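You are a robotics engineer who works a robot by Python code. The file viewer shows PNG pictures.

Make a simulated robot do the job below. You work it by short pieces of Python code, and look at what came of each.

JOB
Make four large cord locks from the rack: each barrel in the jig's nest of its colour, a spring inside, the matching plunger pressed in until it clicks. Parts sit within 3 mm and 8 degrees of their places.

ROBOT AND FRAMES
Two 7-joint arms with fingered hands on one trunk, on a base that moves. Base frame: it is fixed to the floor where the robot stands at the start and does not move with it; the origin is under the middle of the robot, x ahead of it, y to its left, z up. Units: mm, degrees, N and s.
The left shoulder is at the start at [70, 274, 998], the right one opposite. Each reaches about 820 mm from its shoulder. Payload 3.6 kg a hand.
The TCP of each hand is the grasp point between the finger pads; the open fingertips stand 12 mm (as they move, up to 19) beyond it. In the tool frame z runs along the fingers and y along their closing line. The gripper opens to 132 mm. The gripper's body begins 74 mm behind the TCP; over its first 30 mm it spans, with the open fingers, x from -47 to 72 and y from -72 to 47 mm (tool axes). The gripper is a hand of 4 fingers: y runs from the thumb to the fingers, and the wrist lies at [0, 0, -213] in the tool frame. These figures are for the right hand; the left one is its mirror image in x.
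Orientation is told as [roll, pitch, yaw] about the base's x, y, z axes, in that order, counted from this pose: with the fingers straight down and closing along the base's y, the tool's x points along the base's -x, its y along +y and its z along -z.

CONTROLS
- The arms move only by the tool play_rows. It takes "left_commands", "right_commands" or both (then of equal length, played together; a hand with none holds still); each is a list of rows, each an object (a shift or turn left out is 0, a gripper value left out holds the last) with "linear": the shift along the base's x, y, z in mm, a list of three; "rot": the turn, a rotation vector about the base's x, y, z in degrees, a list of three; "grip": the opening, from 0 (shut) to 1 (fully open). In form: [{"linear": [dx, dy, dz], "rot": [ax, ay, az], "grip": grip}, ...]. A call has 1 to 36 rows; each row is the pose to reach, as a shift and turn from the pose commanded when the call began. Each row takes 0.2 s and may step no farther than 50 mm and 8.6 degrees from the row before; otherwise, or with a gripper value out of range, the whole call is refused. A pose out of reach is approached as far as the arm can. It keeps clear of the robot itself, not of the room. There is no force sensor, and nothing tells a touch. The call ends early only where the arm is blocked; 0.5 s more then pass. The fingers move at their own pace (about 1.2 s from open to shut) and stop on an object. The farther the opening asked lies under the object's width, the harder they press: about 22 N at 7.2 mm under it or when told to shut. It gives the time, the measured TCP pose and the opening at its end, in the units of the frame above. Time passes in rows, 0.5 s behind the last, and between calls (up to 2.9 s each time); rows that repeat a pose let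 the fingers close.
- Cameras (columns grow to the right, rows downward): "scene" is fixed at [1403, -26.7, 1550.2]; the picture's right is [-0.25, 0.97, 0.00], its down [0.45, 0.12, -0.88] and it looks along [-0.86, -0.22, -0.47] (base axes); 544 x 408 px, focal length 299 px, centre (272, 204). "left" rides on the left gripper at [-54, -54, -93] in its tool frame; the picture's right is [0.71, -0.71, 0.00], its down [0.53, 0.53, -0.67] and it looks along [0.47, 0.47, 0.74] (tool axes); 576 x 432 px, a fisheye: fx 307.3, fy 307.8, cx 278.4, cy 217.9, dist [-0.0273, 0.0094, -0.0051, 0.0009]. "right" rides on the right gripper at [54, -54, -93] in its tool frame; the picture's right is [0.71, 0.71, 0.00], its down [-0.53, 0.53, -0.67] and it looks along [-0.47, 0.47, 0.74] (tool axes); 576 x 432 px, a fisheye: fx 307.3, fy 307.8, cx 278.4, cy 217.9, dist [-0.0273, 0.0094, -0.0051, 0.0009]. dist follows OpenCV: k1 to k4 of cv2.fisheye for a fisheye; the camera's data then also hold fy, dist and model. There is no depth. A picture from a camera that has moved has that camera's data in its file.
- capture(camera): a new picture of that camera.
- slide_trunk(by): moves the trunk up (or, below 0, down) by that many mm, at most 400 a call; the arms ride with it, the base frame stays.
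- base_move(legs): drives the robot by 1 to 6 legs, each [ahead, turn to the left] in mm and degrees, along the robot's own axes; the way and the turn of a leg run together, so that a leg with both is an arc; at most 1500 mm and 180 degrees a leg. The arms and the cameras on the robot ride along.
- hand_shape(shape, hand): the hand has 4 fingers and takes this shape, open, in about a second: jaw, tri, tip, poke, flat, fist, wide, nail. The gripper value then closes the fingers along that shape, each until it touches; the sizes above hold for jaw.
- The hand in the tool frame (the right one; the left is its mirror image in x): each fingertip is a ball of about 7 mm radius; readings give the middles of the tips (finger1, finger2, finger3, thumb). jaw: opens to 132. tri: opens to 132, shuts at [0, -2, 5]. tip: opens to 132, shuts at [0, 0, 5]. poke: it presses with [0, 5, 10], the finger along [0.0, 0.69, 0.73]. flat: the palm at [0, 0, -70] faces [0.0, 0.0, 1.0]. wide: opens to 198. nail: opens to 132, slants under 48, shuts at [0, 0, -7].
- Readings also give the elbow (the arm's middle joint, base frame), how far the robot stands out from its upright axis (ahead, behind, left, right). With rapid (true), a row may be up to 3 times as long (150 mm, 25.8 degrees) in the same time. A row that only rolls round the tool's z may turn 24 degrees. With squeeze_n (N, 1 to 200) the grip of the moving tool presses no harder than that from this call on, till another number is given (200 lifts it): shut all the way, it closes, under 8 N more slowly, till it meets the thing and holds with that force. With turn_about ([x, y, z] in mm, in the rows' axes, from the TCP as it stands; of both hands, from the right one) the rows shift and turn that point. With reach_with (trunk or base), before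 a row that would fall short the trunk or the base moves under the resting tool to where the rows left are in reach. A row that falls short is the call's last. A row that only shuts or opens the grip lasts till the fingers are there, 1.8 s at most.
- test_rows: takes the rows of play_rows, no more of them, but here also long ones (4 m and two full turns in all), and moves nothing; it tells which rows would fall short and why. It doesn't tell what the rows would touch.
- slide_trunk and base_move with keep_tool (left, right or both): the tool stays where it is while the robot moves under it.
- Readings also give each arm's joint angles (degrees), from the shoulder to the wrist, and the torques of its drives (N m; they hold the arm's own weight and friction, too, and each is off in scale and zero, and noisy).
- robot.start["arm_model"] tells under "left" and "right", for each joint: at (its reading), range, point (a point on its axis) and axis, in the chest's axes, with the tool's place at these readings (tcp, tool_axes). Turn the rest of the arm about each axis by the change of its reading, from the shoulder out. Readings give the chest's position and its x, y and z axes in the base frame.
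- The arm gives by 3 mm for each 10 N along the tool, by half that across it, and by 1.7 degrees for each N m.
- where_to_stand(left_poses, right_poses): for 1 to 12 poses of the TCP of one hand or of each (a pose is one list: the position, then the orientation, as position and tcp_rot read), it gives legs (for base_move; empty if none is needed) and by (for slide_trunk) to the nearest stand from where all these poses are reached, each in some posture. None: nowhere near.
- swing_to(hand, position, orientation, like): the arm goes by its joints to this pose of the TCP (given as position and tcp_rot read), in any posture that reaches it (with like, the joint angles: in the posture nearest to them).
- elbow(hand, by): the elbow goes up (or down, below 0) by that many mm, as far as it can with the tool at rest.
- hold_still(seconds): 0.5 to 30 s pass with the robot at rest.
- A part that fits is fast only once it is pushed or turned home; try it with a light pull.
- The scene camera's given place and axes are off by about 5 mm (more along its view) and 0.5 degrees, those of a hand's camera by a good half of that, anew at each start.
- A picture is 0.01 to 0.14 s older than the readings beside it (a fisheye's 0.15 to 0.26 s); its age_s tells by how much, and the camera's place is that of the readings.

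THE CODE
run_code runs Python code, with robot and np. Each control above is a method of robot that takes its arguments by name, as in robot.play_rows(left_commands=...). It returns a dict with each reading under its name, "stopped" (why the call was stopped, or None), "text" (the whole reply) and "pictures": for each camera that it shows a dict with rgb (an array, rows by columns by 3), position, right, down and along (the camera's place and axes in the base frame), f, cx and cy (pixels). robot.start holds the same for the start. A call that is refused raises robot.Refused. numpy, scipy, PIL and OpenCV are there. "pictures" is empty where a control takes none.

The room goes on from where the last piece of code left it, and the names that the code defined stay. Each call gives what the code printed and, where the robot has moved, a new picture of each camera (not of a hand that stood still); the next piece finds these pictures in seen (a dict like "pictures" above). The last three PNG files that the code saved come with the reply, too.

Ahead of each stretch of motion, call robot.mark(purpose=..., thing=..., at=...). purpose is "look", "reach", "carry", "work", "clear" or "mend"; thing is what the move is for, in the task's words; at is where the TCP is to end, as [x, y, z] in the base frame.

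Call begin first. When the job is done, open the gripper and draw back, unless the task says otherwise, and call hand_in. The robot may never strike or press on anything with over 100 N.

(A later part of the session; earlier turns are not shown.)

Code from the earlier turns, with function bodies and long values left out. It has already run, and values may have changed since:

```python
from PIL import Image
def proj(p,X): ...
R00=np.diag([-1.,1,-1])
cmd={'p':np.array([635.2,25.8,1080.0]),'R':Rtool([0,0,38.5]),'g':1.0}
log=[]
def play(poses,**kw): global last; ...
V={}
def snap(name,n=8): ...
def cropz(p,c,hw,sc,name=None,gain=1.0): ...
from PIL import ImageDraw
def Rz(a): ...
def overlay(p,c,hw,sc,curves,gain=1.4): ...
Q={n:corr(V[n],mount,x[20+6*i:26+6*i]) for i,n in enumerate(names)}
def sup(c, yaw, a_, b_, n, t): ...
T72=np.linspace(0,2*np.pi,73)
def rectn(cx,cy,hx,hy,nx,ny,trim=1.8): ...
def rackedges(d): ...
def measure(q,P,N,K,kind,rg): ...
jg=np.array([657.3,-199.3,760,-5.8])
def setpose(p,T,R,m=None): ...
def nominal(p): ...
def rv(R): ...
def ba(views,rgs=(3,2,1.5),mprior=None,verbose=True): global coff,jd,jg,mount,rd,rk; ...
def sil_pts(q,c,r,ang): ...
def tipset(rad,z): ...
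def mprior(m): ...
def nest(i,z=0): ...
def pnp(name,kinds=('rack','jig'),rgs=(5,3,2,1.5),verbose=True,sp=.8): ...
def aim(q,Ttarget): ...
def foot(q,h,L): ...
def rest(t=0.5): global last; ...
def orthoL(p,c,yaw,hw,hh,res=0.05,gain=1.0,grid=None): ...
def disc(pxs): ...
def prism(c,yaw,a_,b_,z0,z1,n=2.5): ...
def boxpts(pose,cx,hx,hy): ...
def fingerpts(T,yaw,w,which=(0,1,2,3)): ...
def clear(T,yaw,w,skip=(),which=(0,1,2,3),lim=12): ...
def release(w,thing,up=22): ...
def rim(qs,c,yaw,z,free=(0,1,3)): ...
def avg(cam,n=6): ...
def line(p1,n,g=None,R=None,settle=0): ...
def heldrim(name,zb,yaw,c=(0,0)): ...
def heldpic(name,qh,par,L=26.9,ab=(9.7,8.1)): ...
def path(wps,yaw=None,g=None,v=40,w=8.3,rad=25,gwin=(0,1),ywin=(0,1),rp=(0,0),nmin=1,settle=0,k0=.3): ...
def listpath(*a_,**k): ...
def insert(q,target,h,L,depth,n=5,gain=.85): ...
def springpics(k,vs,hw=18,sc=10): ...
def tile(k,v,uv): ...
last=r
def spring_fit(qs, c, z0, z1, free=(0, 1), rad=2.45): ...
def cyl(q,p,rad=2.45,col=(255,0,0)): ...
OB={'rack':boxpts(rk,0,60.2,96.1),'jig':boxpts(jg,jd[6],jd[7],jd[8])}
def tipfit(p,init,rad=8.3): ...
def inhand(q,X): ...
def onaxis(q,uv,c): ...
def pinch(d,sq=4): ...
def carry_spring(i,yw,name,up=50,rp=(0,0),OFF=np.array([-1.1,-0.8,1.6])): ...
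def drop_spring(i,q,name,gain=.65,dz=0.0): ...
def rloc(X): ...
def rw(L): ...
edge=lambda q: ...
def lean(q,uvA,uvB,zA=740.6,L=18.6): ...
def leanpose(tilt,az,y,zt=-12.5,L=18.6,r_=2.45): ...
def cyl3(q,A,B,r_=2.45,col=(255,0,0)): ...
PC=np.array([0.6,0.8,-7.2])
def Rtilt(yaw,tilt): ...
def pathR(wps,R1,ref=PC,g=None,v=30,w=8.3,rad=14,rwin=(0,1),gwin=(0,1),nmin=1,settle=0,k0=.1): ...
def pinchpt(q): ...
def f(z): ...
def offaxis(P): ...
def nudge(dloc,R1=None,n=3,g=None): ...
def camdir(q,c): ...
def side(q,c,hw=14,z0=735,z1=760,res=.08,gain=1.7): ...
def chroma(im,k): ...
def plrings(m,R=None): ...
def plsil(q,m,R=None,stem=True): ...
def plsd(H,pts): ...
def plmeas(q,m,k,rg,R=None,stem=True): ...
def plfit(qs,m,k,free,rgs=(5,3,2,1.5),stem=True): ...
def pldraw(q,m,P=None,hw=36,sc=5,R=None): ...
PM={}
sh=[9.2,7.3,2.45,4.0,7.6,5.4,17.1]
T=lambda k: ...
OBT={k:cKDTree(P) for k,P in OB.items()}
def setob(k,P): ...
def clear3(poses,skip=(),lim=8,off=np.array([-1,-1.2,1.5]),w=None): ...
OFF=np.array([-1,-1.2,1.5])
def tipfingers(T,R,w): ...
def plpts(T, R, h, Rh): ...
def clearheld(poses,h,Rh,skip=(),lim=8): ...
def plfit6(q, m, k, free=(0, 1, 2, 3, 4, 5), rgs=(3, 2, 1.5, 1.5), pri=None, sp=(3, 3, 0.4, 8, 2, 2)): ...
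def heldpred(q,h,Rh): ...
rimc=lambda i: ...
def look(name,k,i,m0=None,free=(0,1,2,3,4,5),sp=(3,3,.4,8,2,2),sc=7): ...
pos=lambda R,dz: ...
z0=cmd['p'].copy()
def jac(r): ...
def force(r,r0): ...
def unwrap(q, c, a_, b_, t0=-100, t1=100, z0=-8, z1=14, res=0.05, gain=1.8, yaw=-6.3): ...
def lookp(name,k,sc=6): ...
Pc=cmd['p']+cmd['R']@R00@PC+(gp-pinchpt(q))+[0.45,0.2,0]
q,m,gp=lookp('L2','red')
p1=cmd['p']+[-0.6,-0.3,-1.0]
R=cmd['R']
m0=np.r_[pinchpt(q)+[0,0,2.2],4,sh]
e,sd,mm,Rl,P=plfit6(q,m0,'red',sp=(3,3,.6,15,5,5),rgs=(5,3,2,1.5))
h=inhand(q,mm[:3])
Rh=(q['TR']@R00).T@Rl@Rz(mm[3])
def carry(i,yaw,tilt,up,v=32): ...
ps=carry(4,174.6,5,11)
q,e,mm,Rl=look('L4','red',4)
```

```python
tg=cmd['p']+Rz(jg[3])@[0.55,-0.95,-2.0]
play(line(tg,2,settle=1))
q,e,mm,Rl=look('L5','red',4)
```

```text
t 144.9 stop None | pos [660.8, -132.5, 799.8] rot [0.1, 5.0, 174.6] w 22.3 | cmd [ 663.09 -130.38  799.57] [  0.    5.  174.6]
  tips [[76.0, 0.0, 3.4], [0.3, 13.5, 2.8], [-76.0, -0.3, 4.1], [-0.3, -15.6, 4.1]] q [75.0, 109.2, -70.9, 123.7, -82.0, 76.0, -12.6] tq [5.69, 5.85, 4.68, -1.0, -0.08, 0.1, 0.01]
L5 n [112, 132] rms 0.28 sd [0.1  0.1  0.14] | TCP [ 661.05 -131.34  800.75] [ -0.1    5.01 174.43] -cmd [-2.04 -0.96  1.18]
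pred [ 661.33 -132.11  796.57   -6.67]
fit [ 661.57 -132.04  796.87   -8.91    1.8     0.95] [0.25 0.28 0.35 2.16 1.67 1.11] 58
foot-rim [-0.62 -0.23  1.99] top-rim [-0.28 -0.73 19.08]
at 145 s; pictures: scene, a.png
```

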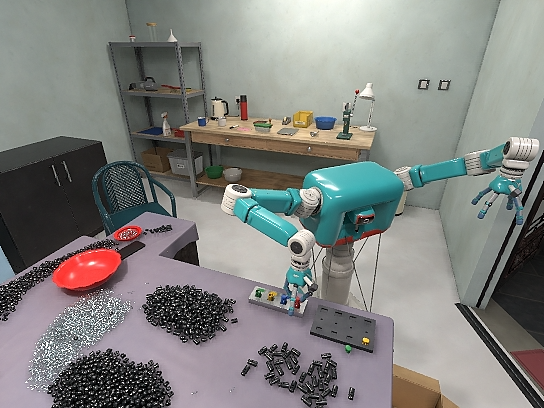

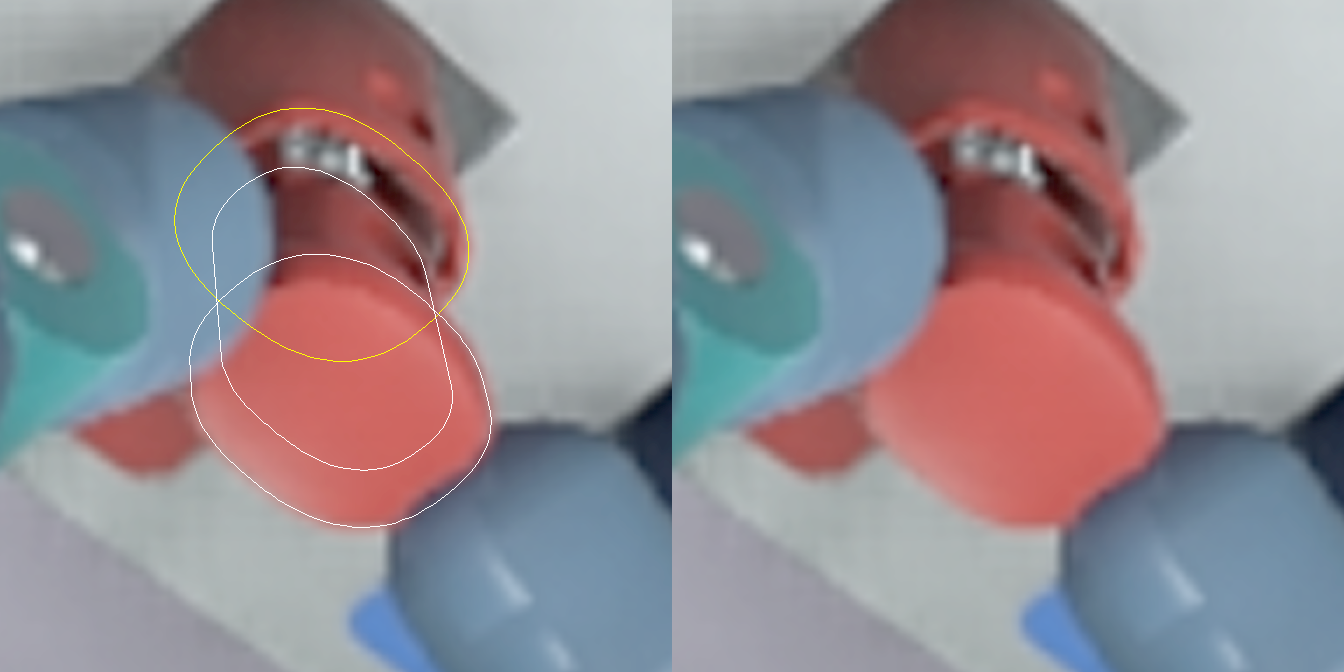

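```python
ref=log[-1];c0=cmd['p'].copy();R=cmd['R']
dl=Rz(jg[3])@[0.7,0.35,0]
ps=[(c0+dl*f+[0,0,-z],R,None) for f,z in [(.8,.5),(1,1.8),(1,3.8),(1,6),(1,7.7),(1,8.4),(1,8.4)]]
play(ps)
q,e,mm,Rl=look('L6','red',4);print(force(log[-1],ref))
```

```text
t 146.4 stop None | pos [662.5, -130.8, 794.2] rot [0.0, 5.1, 174.6] w 22.4 | cmd [ 663.82 -130.1   791.17] [  0.    5.  174.6]
  tips [[76.0, 0.0, 3.4], [0.3, 13.5, 2.8], [-76.0, -0.3, 4.1], [-0.4, -13.8, 4.0]] q [74.3, 108.6, -71.2, 123.6, -82.8, 75.2, -12.3] tq [5.53, 4.92, 4.35, -0.93, 0.01, 0.2, 0.01]
L6 n [111, 124] rms 0.3 sd [0.09 0.1  0.14] | TCP [ 662.35 -130.58  793.38] [ -0.14   5.06 174.45] -cmd [-1.47 -0.47  2.21]
pred [ 662.64 -131.34  789.2    -6.65]
fit [ 662.31 -131.74  789.35   -4.5     0.72    2.38] [0.28 0.31 0.39 3.16 1.84 1.75] 46
foot-rim [-0.31 -0.22 -5.52] top-rim [ 0.42 -0.35 11.56]
[-0.42 -0.17 -1.04]
at 146 s; pictures: scene, right, a.png
```

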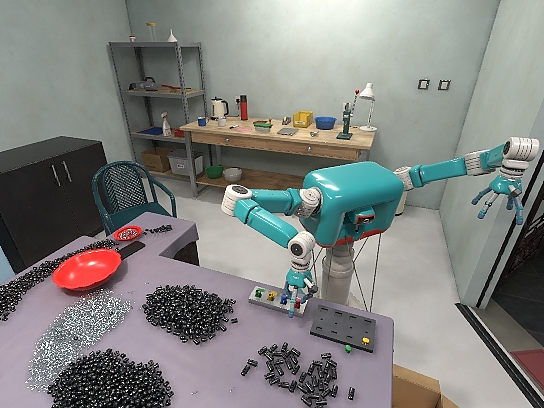

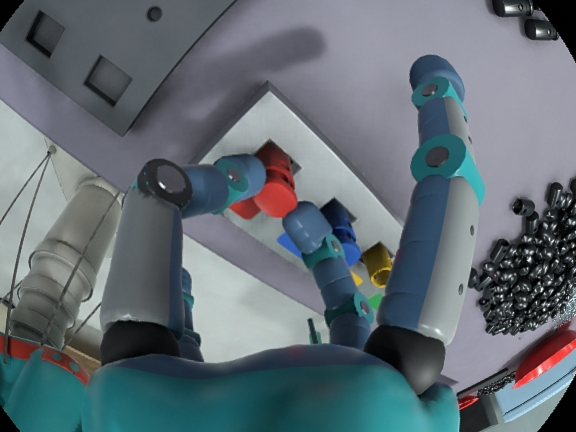

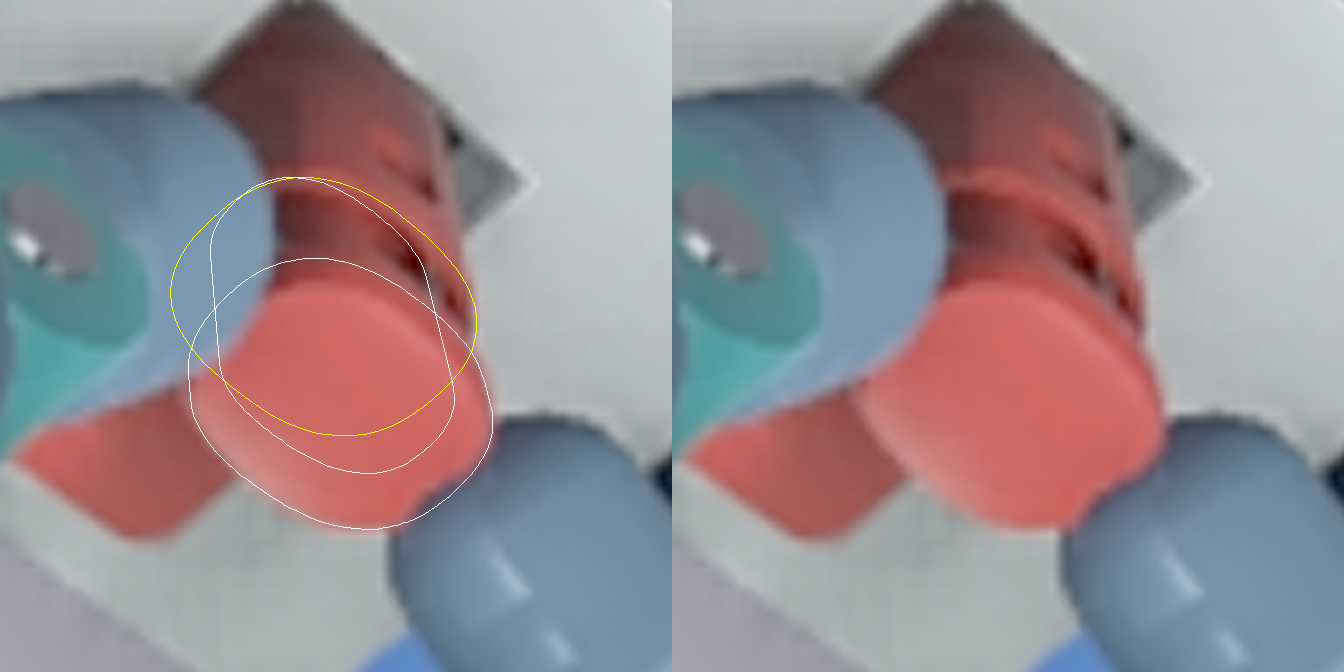

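```python
def overhead(i,yaw,w,q,thing):
    Pc=cmd['p']+cmd['R']@R00@PC;R1=Rtilt(yaw,0)
    P1=Pc+(rimc(i)+[0,0,22.3]-pinchpt(q))+[0,0,1.0]
    robot.mark(purpose="reach",thing="head of the %s plunger, to press it"%thing,at=[float(v) for v in P1-R1@R00@PC])
    ps=[(cmd['p'],cmd['R'],w/132)]+pathR([P1],R1,nmin=4,settle=1,k0=0,g=w/132,rwin=(.2,1))
    play(ps);cmd['yaw']=yaw
overhead(4,174.6,25,q,'red')
q,e,mm,Rl=look('L7','red',4,m0=np.r_[rimc(4)+[0,0,11.5],173.7,sh],sp=(.5,.5,3,8,2,2));print(pinchpt(q)-mm[:3])
```

```text
t 147.8 stop None | pos [663.8, -130.7, 808.2] rot [-0.2, 0.3, 174.7] w 24.1 | cmd [ 664.07 -130.15  806.09] [  0.    0.  174.6]
  tips [[76.0, 0.0, 3.4], [-0.5, 16.1, 3.9], [-76.0, -0.3, 4.1], [0.2, -15.8, 3.8]] q [75.5, 108.0, -70.1, 119.2, -76.3, 79.0, -16.9] tq [6.09, 5.21, 4.74, -0.6, -0.05, 0.19, 0.05]
L7 n [108, 127] rms 0.29 sd [0.11 0.11 0.15] | TCP [ 663.35 -130.97  806.16] [ -0.21   0.39 174.42] -cmd [-0.72 -0.82  0.07]
pred [ 661.93 -131.35  789.29  173.7 ]
fit [ 661.42 -130.79  788.47  163.97   -0.15   -0.09] [0.39 0.36 0.96 5.16 1.52 1.84] 11
foot-rim [-0.54  0.46 -6.42] top-rim [-0.57  0.5  10.68]
[ 1.31 -0.9  10.47]
at 148 s; pictures: scene, right, a.png
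```

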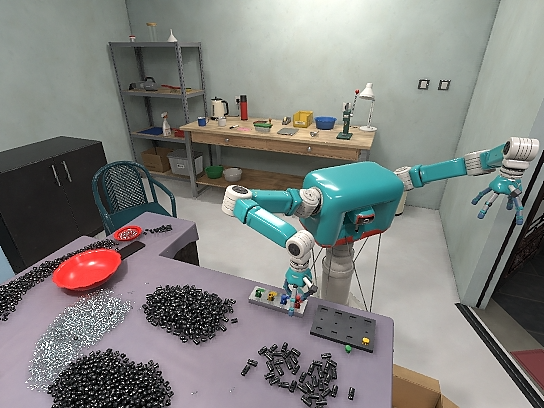

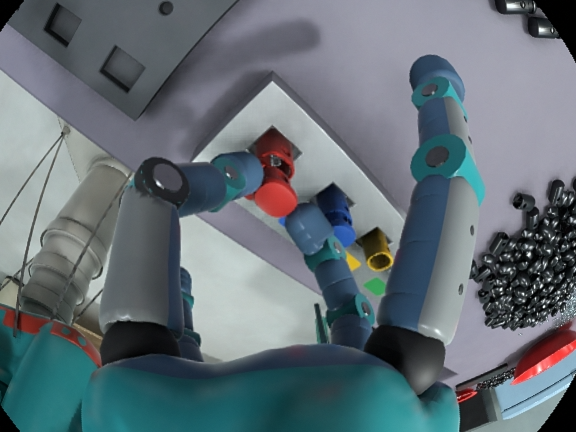

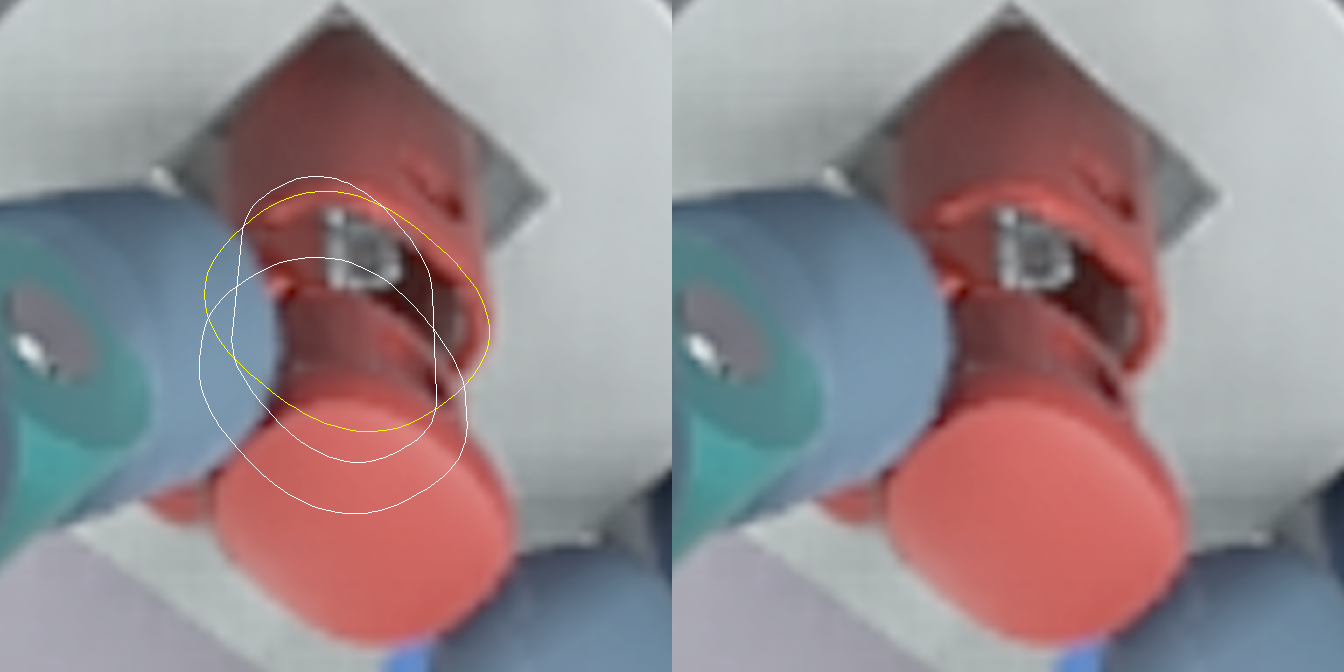

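```python
q=Q['L7'];m0=heldpred(q,h,Rh);Rw=q['TR']@R00@Rh;print(m0[:4],rv(Rw@Rz(-m0[3])))
e,sd,mm,Rl,P=plfit6(q,m0,'red',sp=(3,3,.7,8,5,6),rgs=(4,3,2,1.5));print(e,sd,len(P))
ft=mm[:3]+Rl@[0,0,-17.1];print('foot-rim',Rz(-jg[3])@(ft-rimc(4)),'top-rim',Rz(-jg[3])@(mm[:3]-rimc(4)))
print(inhand(q,mm[:3]))
Image.fromarray(np.hstack([pldraw(q,mm,P,hw=45,sc=7,R=Rl),cropz(Q['L3'],proj(q,mm[:3]-[0,0,3]),45,7,gain=1.5)])).save('a.png')
```

```text
[ 663.3  -131.7   801.96   -6.68] [ 2.02  5.11 -0.07]
[ 662.61 -132.43  801.88   -4.41    2.68    1.67] [0.38 0.35 0.48 1.58 1.26 1.03] 85
foot-rim [ 0.21 -0.26  7.01] top-rim [ 0.8  -1.   24.08]
[ 0.62  1.53 -4.27]
at 148 s; pictures: a.png
```

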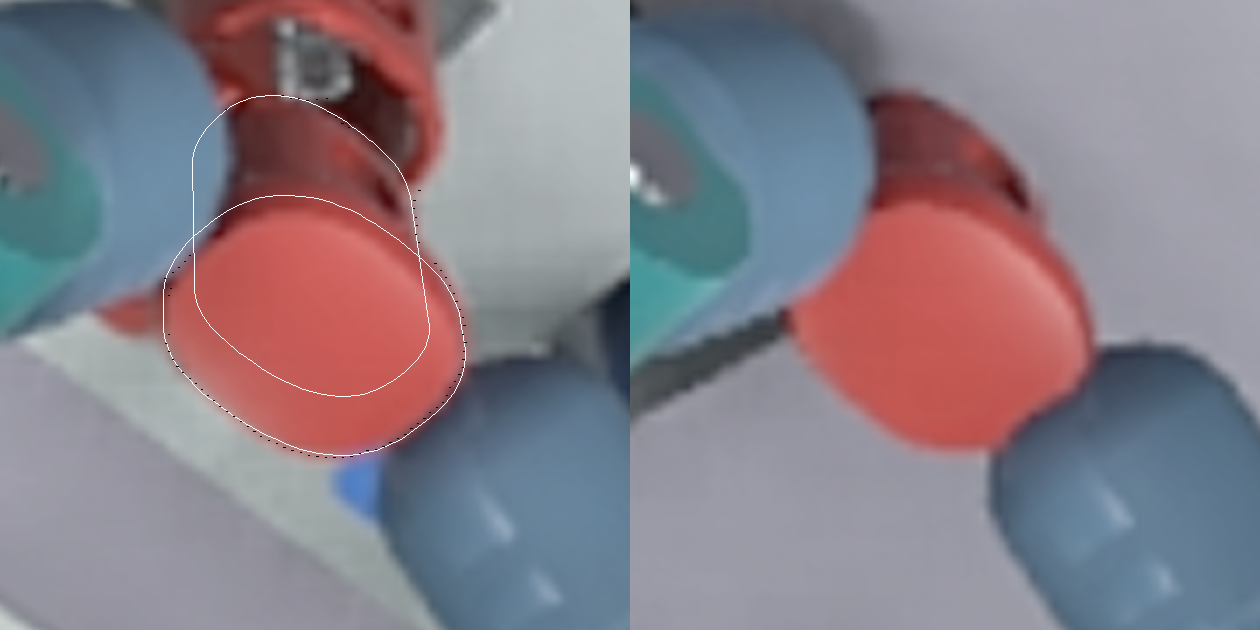

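```python
h=inhand(q,mm[:3]);Rh=(q['TR']@R00).T@Rl@Rz(mm[3])
robot.mark(purpose="mend",thing="red plunger back into the red barrel",at=[float(v) for v in cmd['p']+[0,0,-14]])
play(line(cmd['p']+Rz(jg[3])@[0.3,0.3,-6.0],3,settle=1))
snap('L8');q=pnp('L8');m0=heldpred(q,h,Rh);Rw=q['TR']@R00@Rh;ln=rv(Rw@Rz(-m0[3]))
e,sd,mm,Rl,P=plfit6(q,m0,'red',sp=(1,1,.4,3,1.5,1.5),pri=np.r_[m0[:4],ln[:2]]);print(m0[:4],ln,e,sd,len(P))
ft=mm[:3]+Rl@[0,0,-17.1];print('foot-rim',Rz(-jg[3])@(ft-rimc(4)),'top-rim',Rz(-jg[3])@(mm[:3]-rimc(4)))
Image.fromarray(pldraw(q,mm,P,hw=55,sc=7,R=Rl)).save('a.png')
```

```text
t 149.1 stop None | pos [662.6, -132.1, 802.7] rot [-0.1, 0.3, 174.7] w 27.0 | cmd [ 664.4  -129.88  800.09] [  0.    0.  174.6]
  tips [[76.0, 0.0, 3.4], [0.1, 15.6, 3.3], [-76.0, -0.3, 4.1], [-0.4, -16.5, 3.8]] q [74.7, 107.7, -70.5, 119.3, -77.0, 78.0, -16.7] tq [6.4, 5.74, 4.58, -1.01, 0.0, 0.18, 0.04]
L8 n [107, 127] rms 0.25 sd [0.1  0.1  0.15] | TCP [ 663.04 -131.08  800.6 ] [ -0.15   0.29 174.49] -cmd [-1.36 -1.19  0.51]
[ 662.29 -132.53  796.32   -4.3 ] [ 2.64  1.78 -0.04] [ 662.17 -132.65  796.47   -5.3     3.31    2.1 ] [0.25 0.22 0.32 1.62 1.1  0.96] 70
foot-rim [-0.35 -0.36  1.62] top-rim [ 0.38 -1.27 18.68]
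at 149 s; pictures: scene, right, a.png
```

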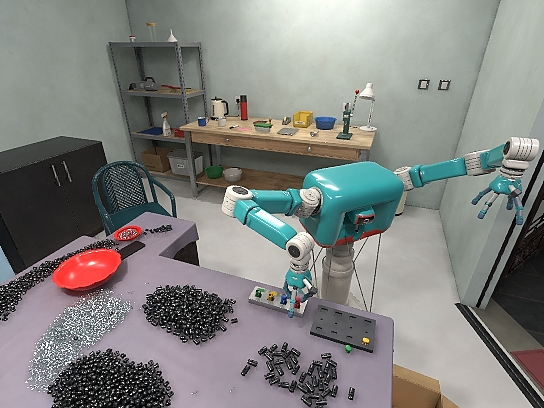

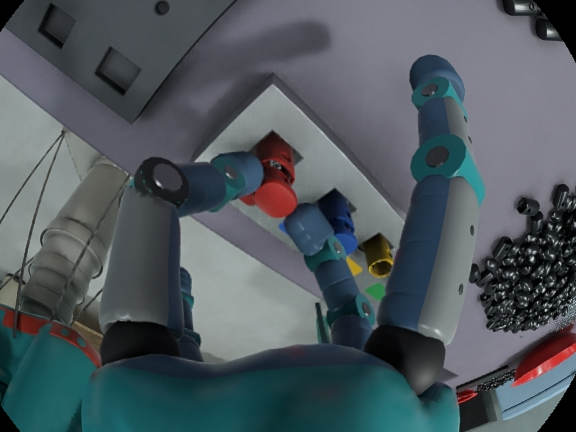

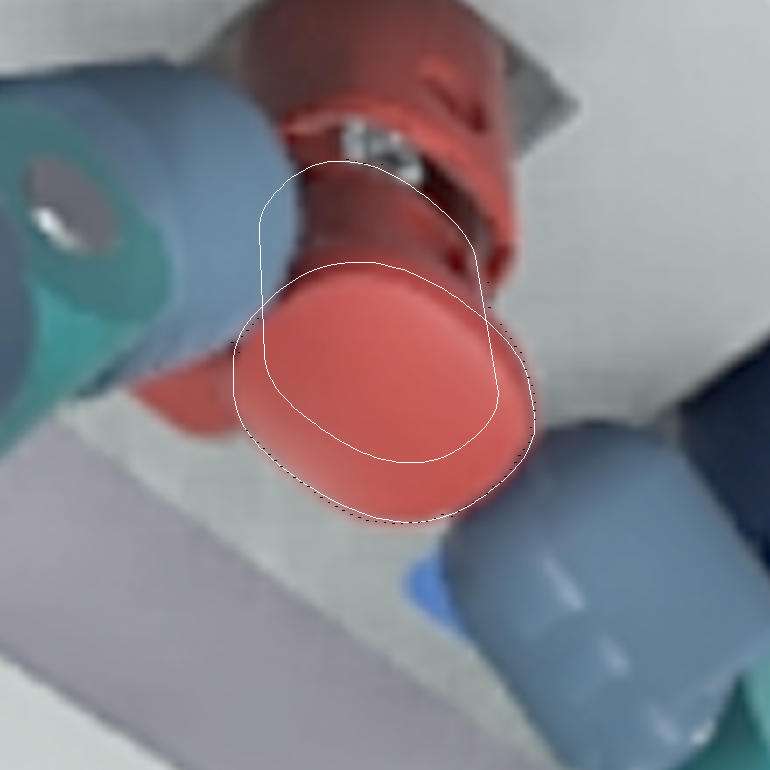

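```python
ref=log[-1];c0=cmd['p'].copy();R=cmd['R']
ps=[(c0+Rz(jg[3])@[x,y,-z],R,None) for x,y,z in [(.35,.35,.6),(.4,.4,2),(.35,.55,4),(.25,.7,6.2),(.2,.8,7.6),(.2,.8,8.0),(.2,.8,8.0)]]
play(ps)
q,e,mm,Rl=look('L9','red',4);print(force(log[-1],ref))
```

```text
t 150.5 stop None | pos [663.0, -129.5, 793.9] rot [-0.1, 0.3, 174.7] w 24.8 | cmd [ 664.68 -129.11  792.09] [  0.    0.  174.6]
  tips [[95.9, -0.2, -10.8], [0.4, 18.4, 4.9], [-97.0, 0.2, -10.6], [0.0, -19.3, 5.9]] q [74.0, 107.1, -70.9, 119.3, -77.8, 77.0, -16.3] tq [6.51, 6.18, 4.93, -1.28, 0.04, 0.2, -0.02]
L9 n [111, 139] rms 0.27 sd [0.08 0.1  0.14] | TCP [ 663.44 -129.12  792.97] [ -0.2    0.29 174.49] -cmd [-1.24 -0.01  0.89]
pred [ 662.7  -130.57  788.7    -4.3 ]
fit [ 661.32 -132.29  789.2    -1.09    4.16    1.48] [0.3  0.32 0.37 2.75 1.36 1.48] 58
foot-rim [-1.07  0.17 -5.64] top-rim [-0.5  -1.01 11.41]
[-0.15 -0.11  1.42]
at 151 s; pictures: scene, right, a.png
```

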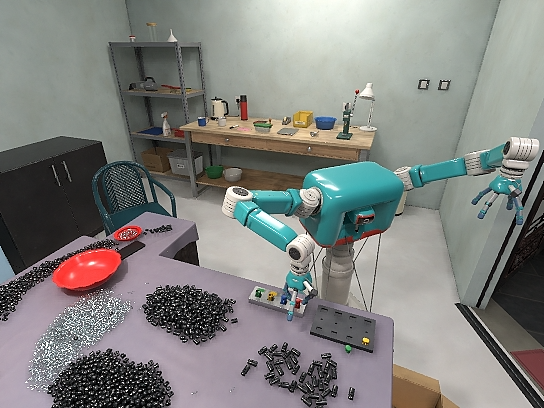

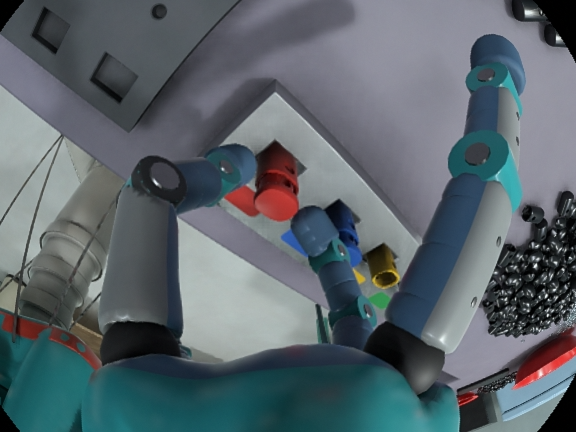

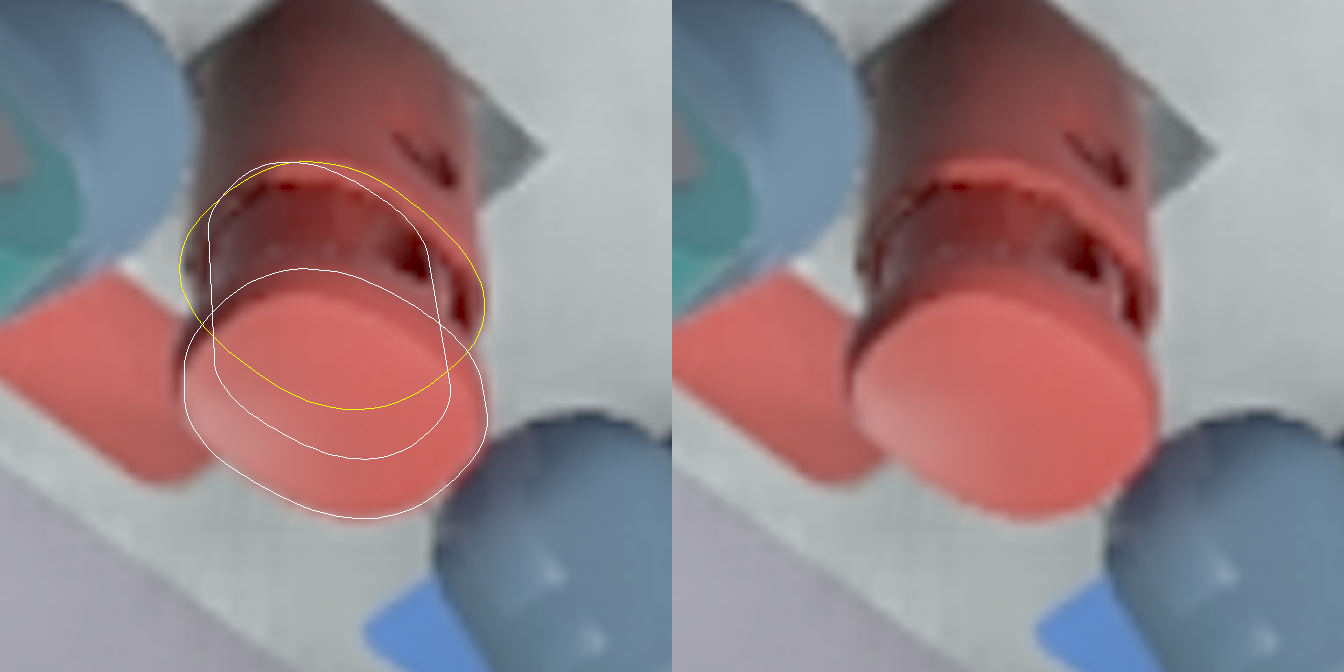

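```python
Pc=cmd['p']+cmd['R']@R00@PC;d=rimc(4)+[0,-.3,23.3]-pinchpt(q);print(d)
robot.mark(purpose="reach",thing="head of the red plunger, to press it",at=[float(v) for v in cmd['p']+d])
c0=cmd['p'].copy();R=cmd['R']
ps=[(c0+d*[a_,a_,b_],R,None) for a_,b_ in [(.7,.06),(1,.35),(1,.75),(1,1),(1,1)]]
play(ps)
q,e,mm,Rl=look('L10','red',4,m0=np.r_[rimc(4)+[0,0,11.8],173.7,sh],sp=(.5,.5,3,8,2,2));print(pinchpt(q)-mm[:3])
```

```text
[-0.88 -1.81 15.33]
t 151.7 stop None | pos [662.7, -132.3, 809.6] rot [-0.1, 0.4, 174.7] w 24.8 | cmd [ 663.8  -130.92  807.41] [  0.    0.  174.6]
  tips [[95.9, -0.2, -10.8], [0.4, 18.4, 4.9], [-97.0, 0.2, -10.6], [0.0, -19.3, 5.9]] q [75.1, 108.1, -69.4, 119.3, -76.1, 79.3, -16.8] tq [5.64, 5.42, 4.49, -1.44, -0.08, 0.08, 0.02]
L10 n [103, 161] rms 0.26 sd [0.11 0.1  0.14] | TCP [ 662.7  -131.06  807.36] [ -0.14   0.32 174.5 ] -cmd [-1.1  -0.14 -0.06]
pred [ 661.93 -131.35  789.59  173.7 ]
fit [ 662.16 -131.56  790.47  181.92    4.81    3.5 ] [0.3  0.25 0.47 2.81 0.81 1.25] 67
foot-rim [-0.94  1.13 -4.33] top-rim [ 0.25 -0.18 12.68]
[-0.09 -0.23  9.68]
at 152 s; pictures: scene, right, a.png
```

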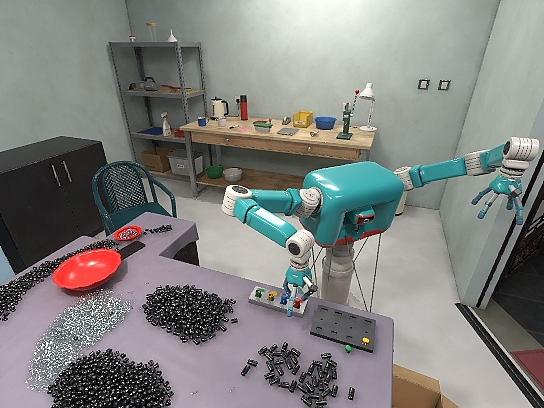

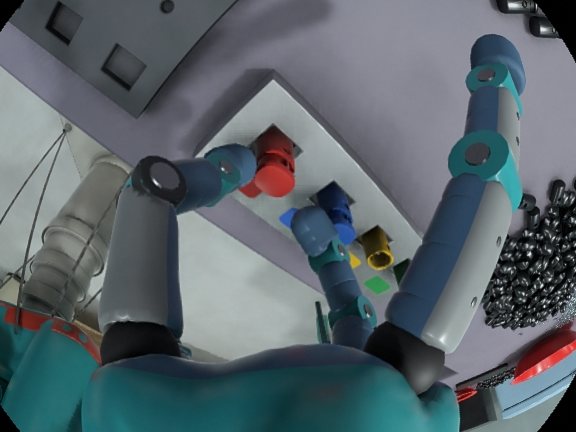

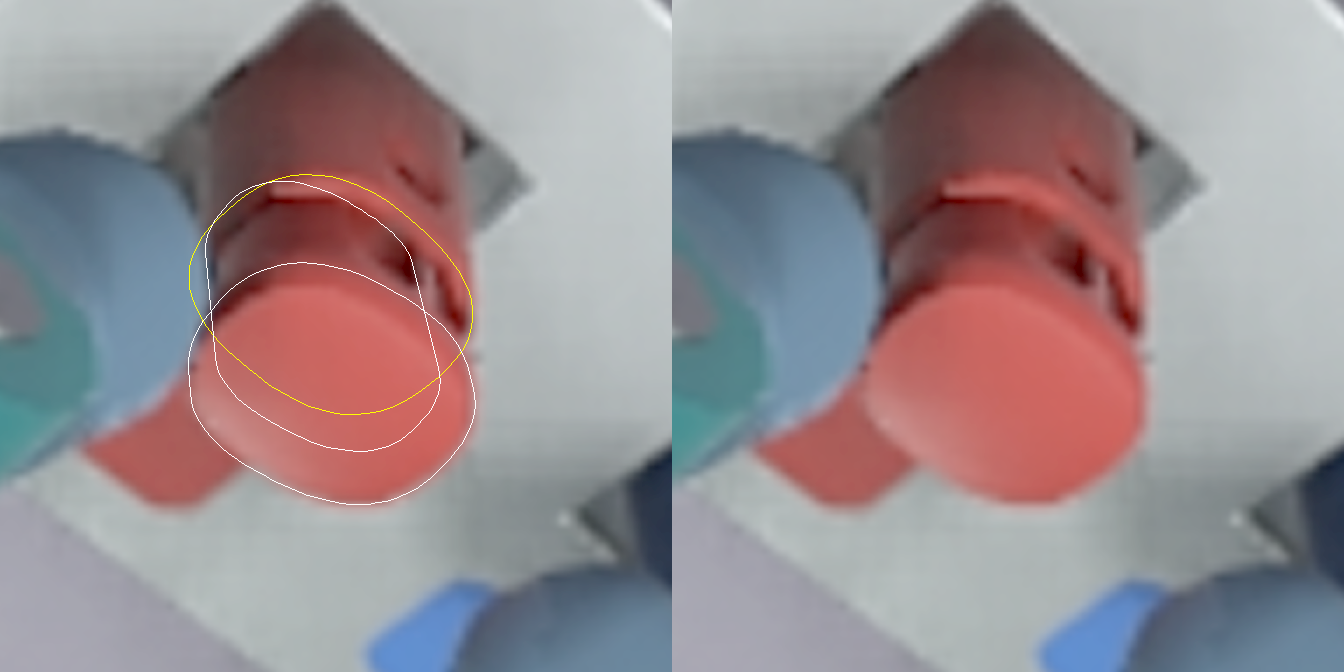

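```python
for n in ['L6','L9','L10']:
    m,sd,rm,nn,M=plfit([Q[n]],np.r_[rimc(4)+[0,0,11.8],173.7,sh],'red',(0,1,3),rgs=(3,2,1.5),stem=False);print(n,Rz(-jg[3])@(m[:3]-rimc(4)),m[3],sd,rm,nn)
def ov(n,z,i,a_,b_):
    im=orthoL(Q[n],rimc(i)+[0,0,z],jg[3],14,12,res=.06,gain=1.5);I=Image.fromarray(im);d=ImageDraw.Draw(I)
    S=sup(np.zeros(3),0,a_,b_,2.45,T72);d.line([((y+14)/.06,(x+12)/.06) for x,y,_ in S],fill=(255,255,0));return np.array(I)
Image.fromarray(np.vstack([np.hstack([ov(n,11.5,4,8.7,6.8) for n in ['L6','L9','L10']]),np.hstack([ov('L7',0,4,9.5,7.9),ov('L10',0,4,9.5,7.9),ov('L10',11,3,8.7,6.8)])])).save('a.png')
```

```text
L6 [ 0.34 -0.23 11.8 ] 176.7717410892084 [0.09 0.09 2.49] 0.4885820079422596 [46]
L9 [-0.44 -0.46 11.8 ] 184.36986860011336 [0.04 0.04 1.35] 0.295507909617013 [49]
L10 [-0.46 -0.45 11.8 ] 187.741107546233 [0.09 0.06 2.59] 0.39805499353203294 [53]
at 152 s; pictures: a.png
```

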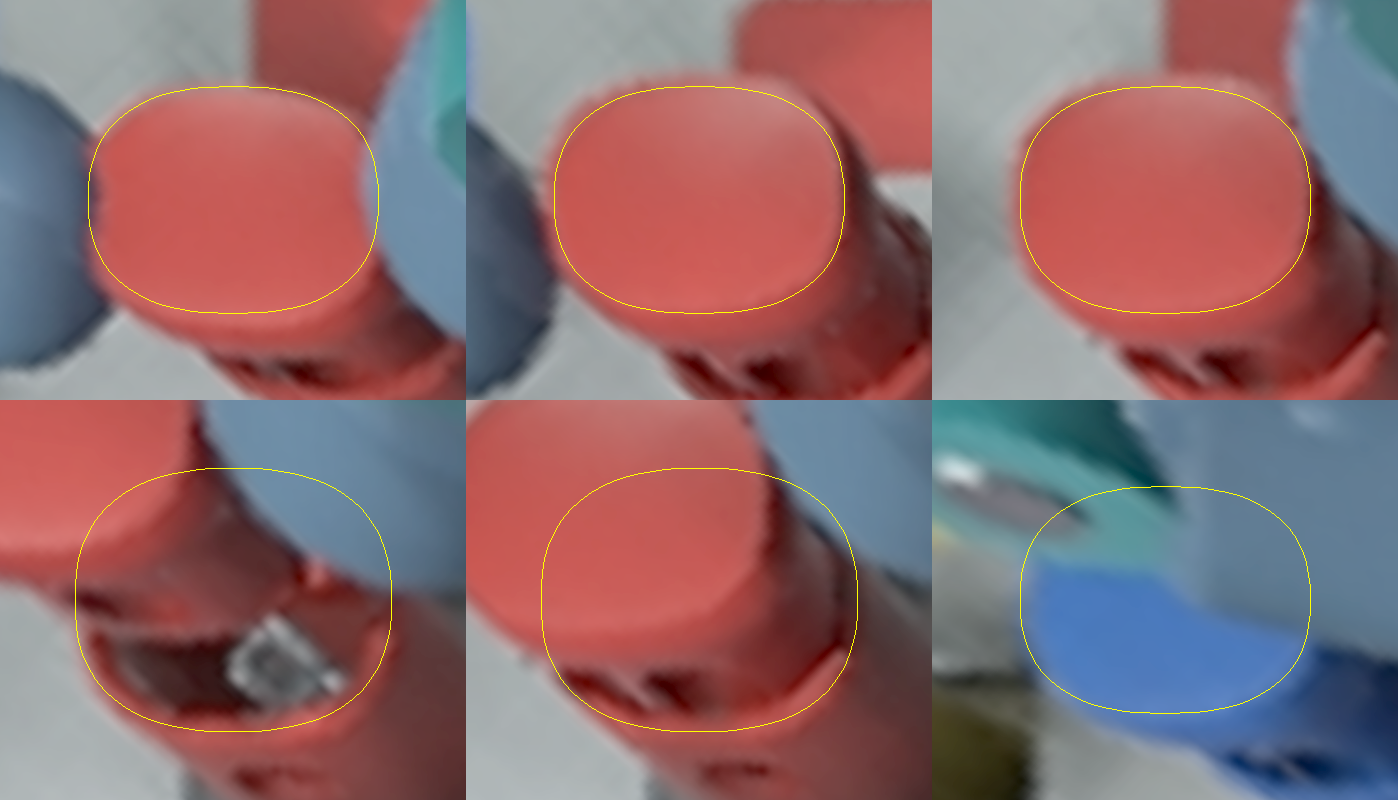

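```python
gp=rimc(4)+Rz(jg[3])@[-0.3,-0.3,11.7-2.9]
Pc=cmd['p']+cmd['R']@R00@PC+gp-pinchpt(q)+[0.3,0,-1.0]
robot.mark(purpose="mend",thing="turn the red plunger square in its barrel",at=[float(v) for v in Pc-Rtilt(181,0)@R00@PC])
play(pathR([Pc],Rtilt(181,0),nmin=4,settle=1,k0=0,g=28.5/132,gwin=(0,1)));cmd['yaw']=181
snap('L11');q=pnp('L11');print(pinchpt(q)-gp,inhand(q,gp))
Image.fromarray(np.hstack([ov('L11',11.5,4,8.7,6.8),cropz(q,(274,200),50,4,gain=1.5)])).save('a.png')
```

```text
t 152.8 stop None | pos [661.3, -130.3, 794.0] rot [0.1, 0.1, -179.0] w 28.3 | cmd [ 663.55 -130.67  792.86] [   0.    0. -179.]
  tips [[95.9, -0.2, -10.8], [-0.1, 21.4, 4.5], [-97.0, 0.2, -10.6], [0.6, -21.3, 4.6]] q [73.3, 107.4, -70.3, 119.6, -77.7, 77.1, -22.7] tq [5.93, 5.46, 4.66, -0.73, 0.02, 0.21, -0.06]
L11 n [76, 133] rms 0.3 sd [0.09 0.12 0.16] | TCP [ 662.11 -130.68  794.16] [  0.08   0.18 179.96] -cmd [-1.44 -0.    1.3 ]
[-0.07  0.12  0.36] [ 0.54  0.92 -7.56]
at 153 s; pictures: scene, right, a.png
```

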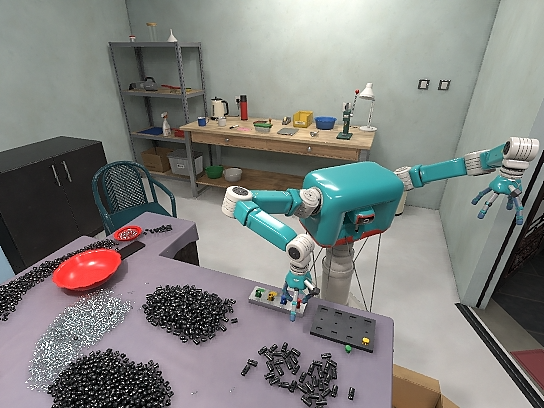

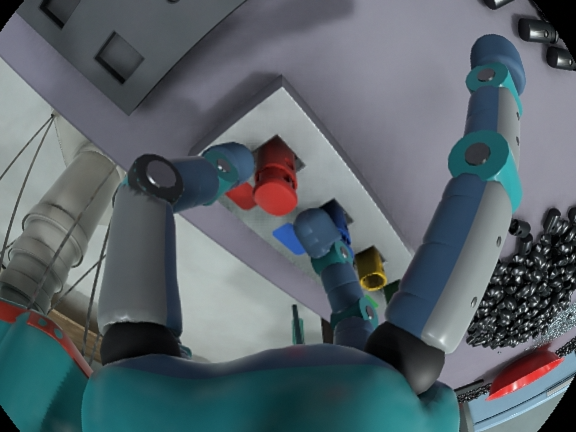

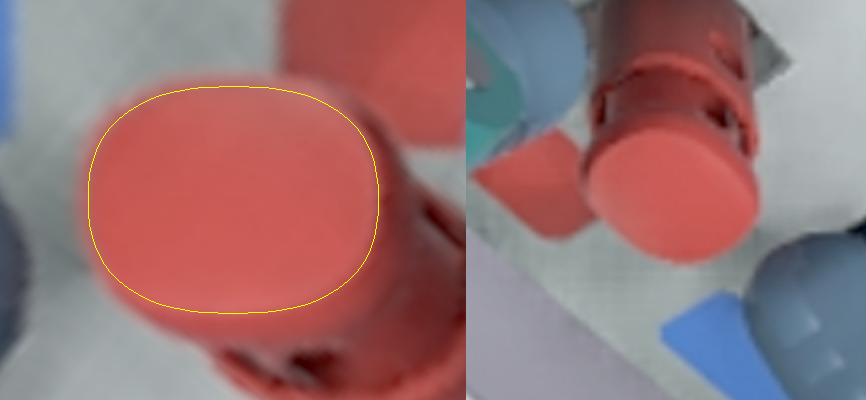

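```python
m,sd,rm,nn,M=plfit([q],np.r_[rimc(4)+[0,0,11.8],180,sh],'red',(0,1,3),rgs=(3,2,1.5),stem=False);print(m[:4],sd)
p1=cmd['p'].copy();R=cmd['R'];Pc=p1+R@R00@PC
ps=[(p1,R,w/132) for w in (24,20,16.5,13,13)]
ps+=[(Pc+[0,0,-z]-Rtilt(y,0)@R00@PC,Rtilt(y,0),None) for y,z in [(179,.2),(176,.5),(174,.8),(174,.8)]]
play(ps,squeeze_n=6);cmd['yaw']=174
snap('L12');q=pnp('L12')
m,sd,rm,nn,M=plfit([q],np.r_[rimc(4)+[0,0,11.5],174,sh],'red',(0,1,3),rgs=(3,2,1.5),stem=False);print(Rz(-jg[3])@(m[:3]-rimc(4)),m[3],sd)
Image.fromarray(np.hstack([ov('L12',11.5,4,8.7,6.8),cropz(q,(274,200),50,4,gain=1.5)])).save('a.png')
```

```text
[ 661.68 -131.61  789.59  182.19] [0.06 0.06 1.92]
t 155.4 stop None | pos [660.3, -131.6, 794.7] rot [0.2, 0.0, 173.9] w 21.7 | cmd [ 663.64 -130.75  792.06] [  0.   0. 174.]
  tips [[80.5, 0.0, 0.8], [-0.4, 13.9, 3.0], [-75.2, -0.9, 4.7], [-0.5, -14.7, 4.2]] q [73.1, 107.5, -70.0, 119.4, -77.4, 77.3, -15.9] tq [6.5, 6.7, 5.01, -0.94, 0.07, 0.26, 0.0]
L12 n [99, 115] rms 0.3 sd [0.09 0.09 0.15] | TCP [ 662.17 -131.44  792.8 ] [ -0.1   -0.01 174.72] -cmd [-1.47 -0.69  0.75]
[-0.42 -1.94 11.5 ] 177.4573095277932 [0.08 0.09 2.03]
at 155 s; pictures: scene, right, a.png
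```

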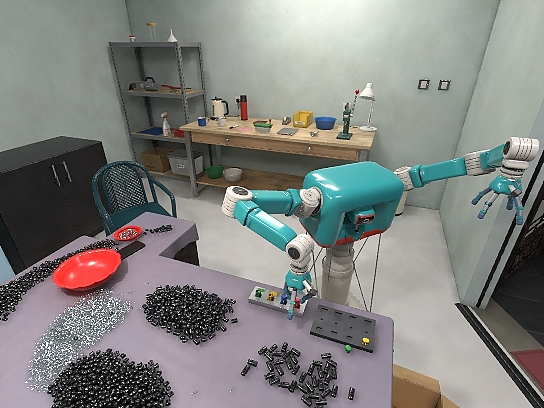

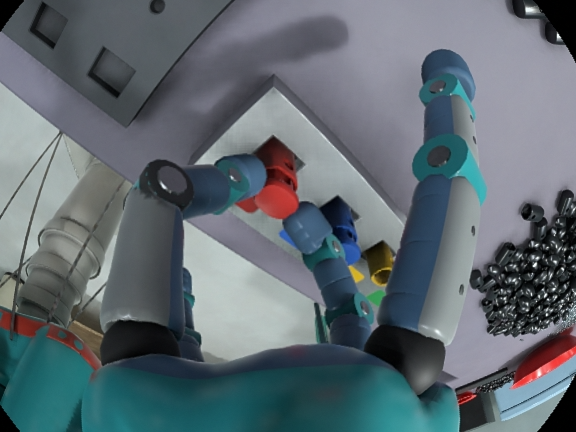

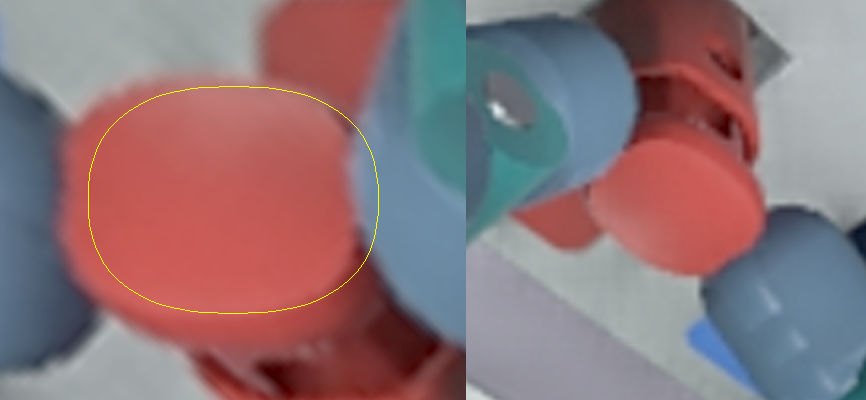

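```python
p1=cmd['p']+Rz(jg[3])@[0.2,1.2,-0.3];R=cmd['R']
play([(p1,R,None),(p1,R,None),(p1,R,30/132)])
t=np.array(last['right_fingertips']);assert t[1,1]-t[3,1]>39,t
snap('L13');q=pnp('L13')
d=rimc(4)+[0,0,23.6]-pinchpt(q);print(d)
robot.mark(purpose="reach",thing="head of the red plunger, to press it",at=[float(v) for v in cmd['p']+d])
play(line(cmd['p']+d,4,settle=1))
snap('L14');q=pnp('L14')
for n in ['L13','L14']:
    m,sd,rm,nn,M=plfit([Q[n]],np.r_[rimc(4)+[0,0,11.5],174,sh],'red',(0,1,3),rgs=(3,2,1.5),stem=False);print(Rz(-jg[3])@(m[:3]-rimc(4)),m[3],sd)
print(pinchpt(q)-m[:3])
Image.fromarray(np.hstack([ov('L13',11.5,4,8.7,6.8),ov('L14',11.5,4,8.7,6.8),cropz(q,(274,190),50,4,gain=1.5)])).save('a.png')
```

```text
t 157.1 stop None | pos [663.1, -131.4, 794.0] rot [0.2, 0.0, 174.0] w 29.3 | cmd [ 663.97 -129.58  791.76] [  0.   0. 174.]
  tips [[90.8, 0.3, -4.6], [0.2, 21.8, 4.6], [-92.0, -0.5, -5.1], [0.3, -20.6, 5.1]] q [73.1, 107.2, -70.0, 119.3, -77.6, 77.3, -15.8] tq [6.24, 6.22, 4.87, -1.08, 0.01, 0.17, 0.01]
L13 n [105, 133] rms 0.27 sd [0.08 0.09 0.14] | TCP [ 662.71 -130.61  792.78] [  0.03   0.06 173.84] -cmd [-1.26 -1.03  1.02]
[-0.1   0.   15.81]
t 158.2 stop None | pos [661.3, -130.2, 811.0] rot [0.2, 0.0, 174.0] w 30.2 | cmd [ 663.87 -129.58  807.57] [  0.   0. 174.]
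  tips [[90.8, 0.3, -4.6], [0.2, 21.8, 4.6], [-93.4, -0.6, -6.8], [0.3, -20.6, 5.1]] q [74.4, 107.7, -68.5, 119.0, -76.0, 79.8, -16.0] tq [6.13, 6.06, 5.01, -0.78, 0.04, 0.28, 0.02]
L14 n [109, 147] rms 0.28 sd [0.11 0.11 0.14] | TCP [ 662.32 -129.82  806.89] [  0.04   0.1  173.86] -cmd [-1.54 -0.24 -0.68]
[-0.33 -0.79 11.5 ] 183.5973853056185 [0.07 0.07 2.06]
[-0.35 -0.71 11.5 ] 184.2376132132249 [0.1  0.08 3.09]
[ 0.15  1.46 10.4 ]
at 158 s; pictures: scene, right, a.png
```

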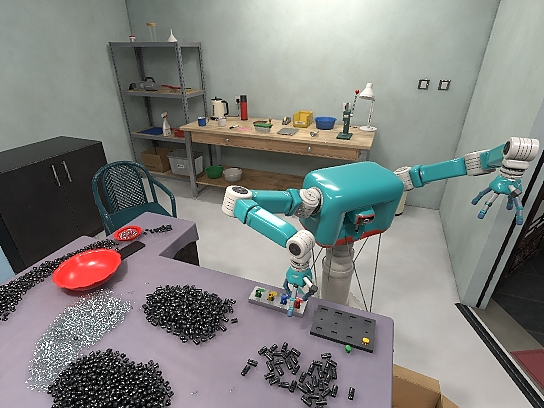

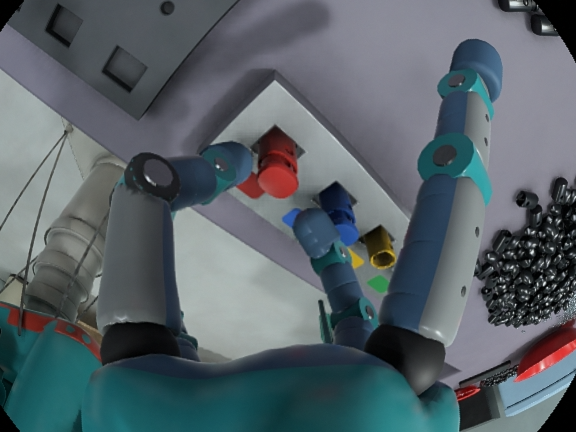

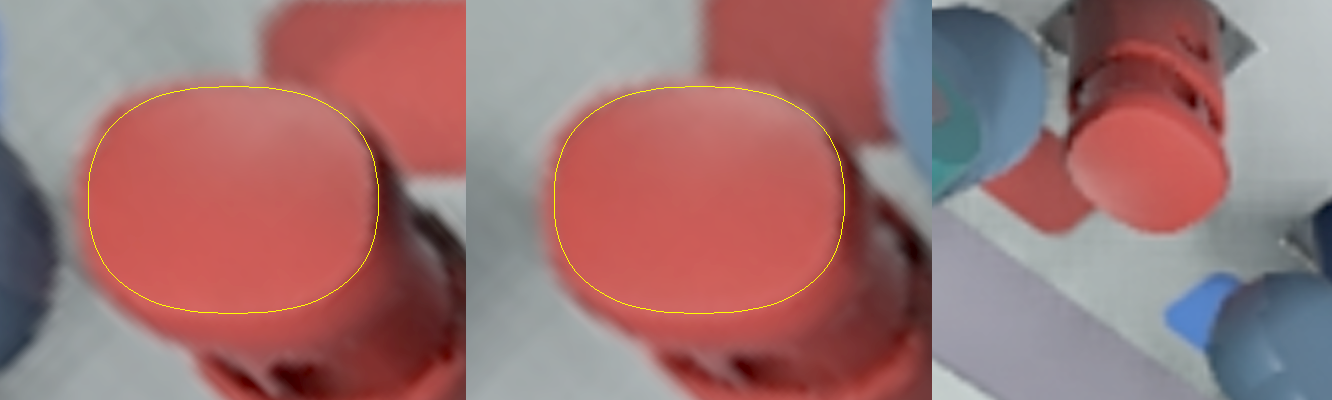

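```python
def press(i,q,top,thing,name):
    global z0,ref
    pc=pinchpt(q);off=q['T']-q['cmdp'];R=cmd['R']
    z0=cmd['p']+np.r_[(top-pc)[:2],0];dz=(pc[2]-off[2]-rimc(i)[2])-0.7;print('travel',dz)
    robot.mark(purpose="work",thing="press the %s plunger in until it clicks"%thing,at=[float(v) for v in z0-[0,0,dz]])
    play([(z0,R,0),(z0,R,0),(z0,R,0)],squeeze_n=22);ref=log[-1]
    play(line(z0-[0,0,dz],8,settle=1))
    snap(name);V[name]['touch']=True;q=pnp(name);print(pinchpt(q)-rimc(i),'F',force(log[-1],ref))
    cur=[(proj(q,sup(rimc(i),-6.3,9.75,8.1,2.5,T72)),(255,255,0))]
    Image.fromarray(np.hstack([overlay(q,(274,195),50,7,cur,1.7),cropz(q,(274,195),50,7,gain=1.7)])).save('a.png');return q
q=press(4,q,rimc(4)+Rz(jg[3])@[0,-.3,0],'red','L15')
```

```text
travel 21.876816654473306
t 159.3 stop None | pos [662.9, -131.3, 810.9] rot [0.2, 0.0, 174.0] w 7.2 | cmd [ 664.11 -130.66  807.57] [  0.   0. 174.]
  tips [[96.4, 0.1, -9.5], [-0.2, 12.6, 4.4], [-93.5, 0.3, -6.2], [0.0, -8.0, 5.5]] q [74.3, 107.8, -68.5, 119.0, -75.9, 79.8, -16.2] tq [6.14, 5.54, 5.05, -1.3, 0.01, 0.21, 0.0]
t 161.7 stop None | pos [662.0, -131.4, 803.2] rot [-0.2, 0.7, 173.7] w 0.2 | cmd [ 664.11 -130.66  785.69] [  0.   0. 174.]
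  tips [[81.5, -0.6, 1.7], [0.0, 4.9, 4.2], [-76.1, -0.2, 3.6], [-0.4, -1.8, 4.5]] q [72.9, 107.7, -68.8, 119.3, -77.3, 77.7, -15.9] tq [-2.43, 0.36, -3.6, 1.29, 0.01, -0.37, 0.03]
L15 n [111, 116] rms 0.27 sd [0.1  0.09 0.15] | TCP [ 662.46 -130.84  801.31] [ -0.34   0.81 173.75] -cmd [-1.65 -0.18 15.62]
[-0.05 -0.19 16.31] F [  1.29   2.53 -32.16]
at 162 s; pictures: scene, right, a.png
```

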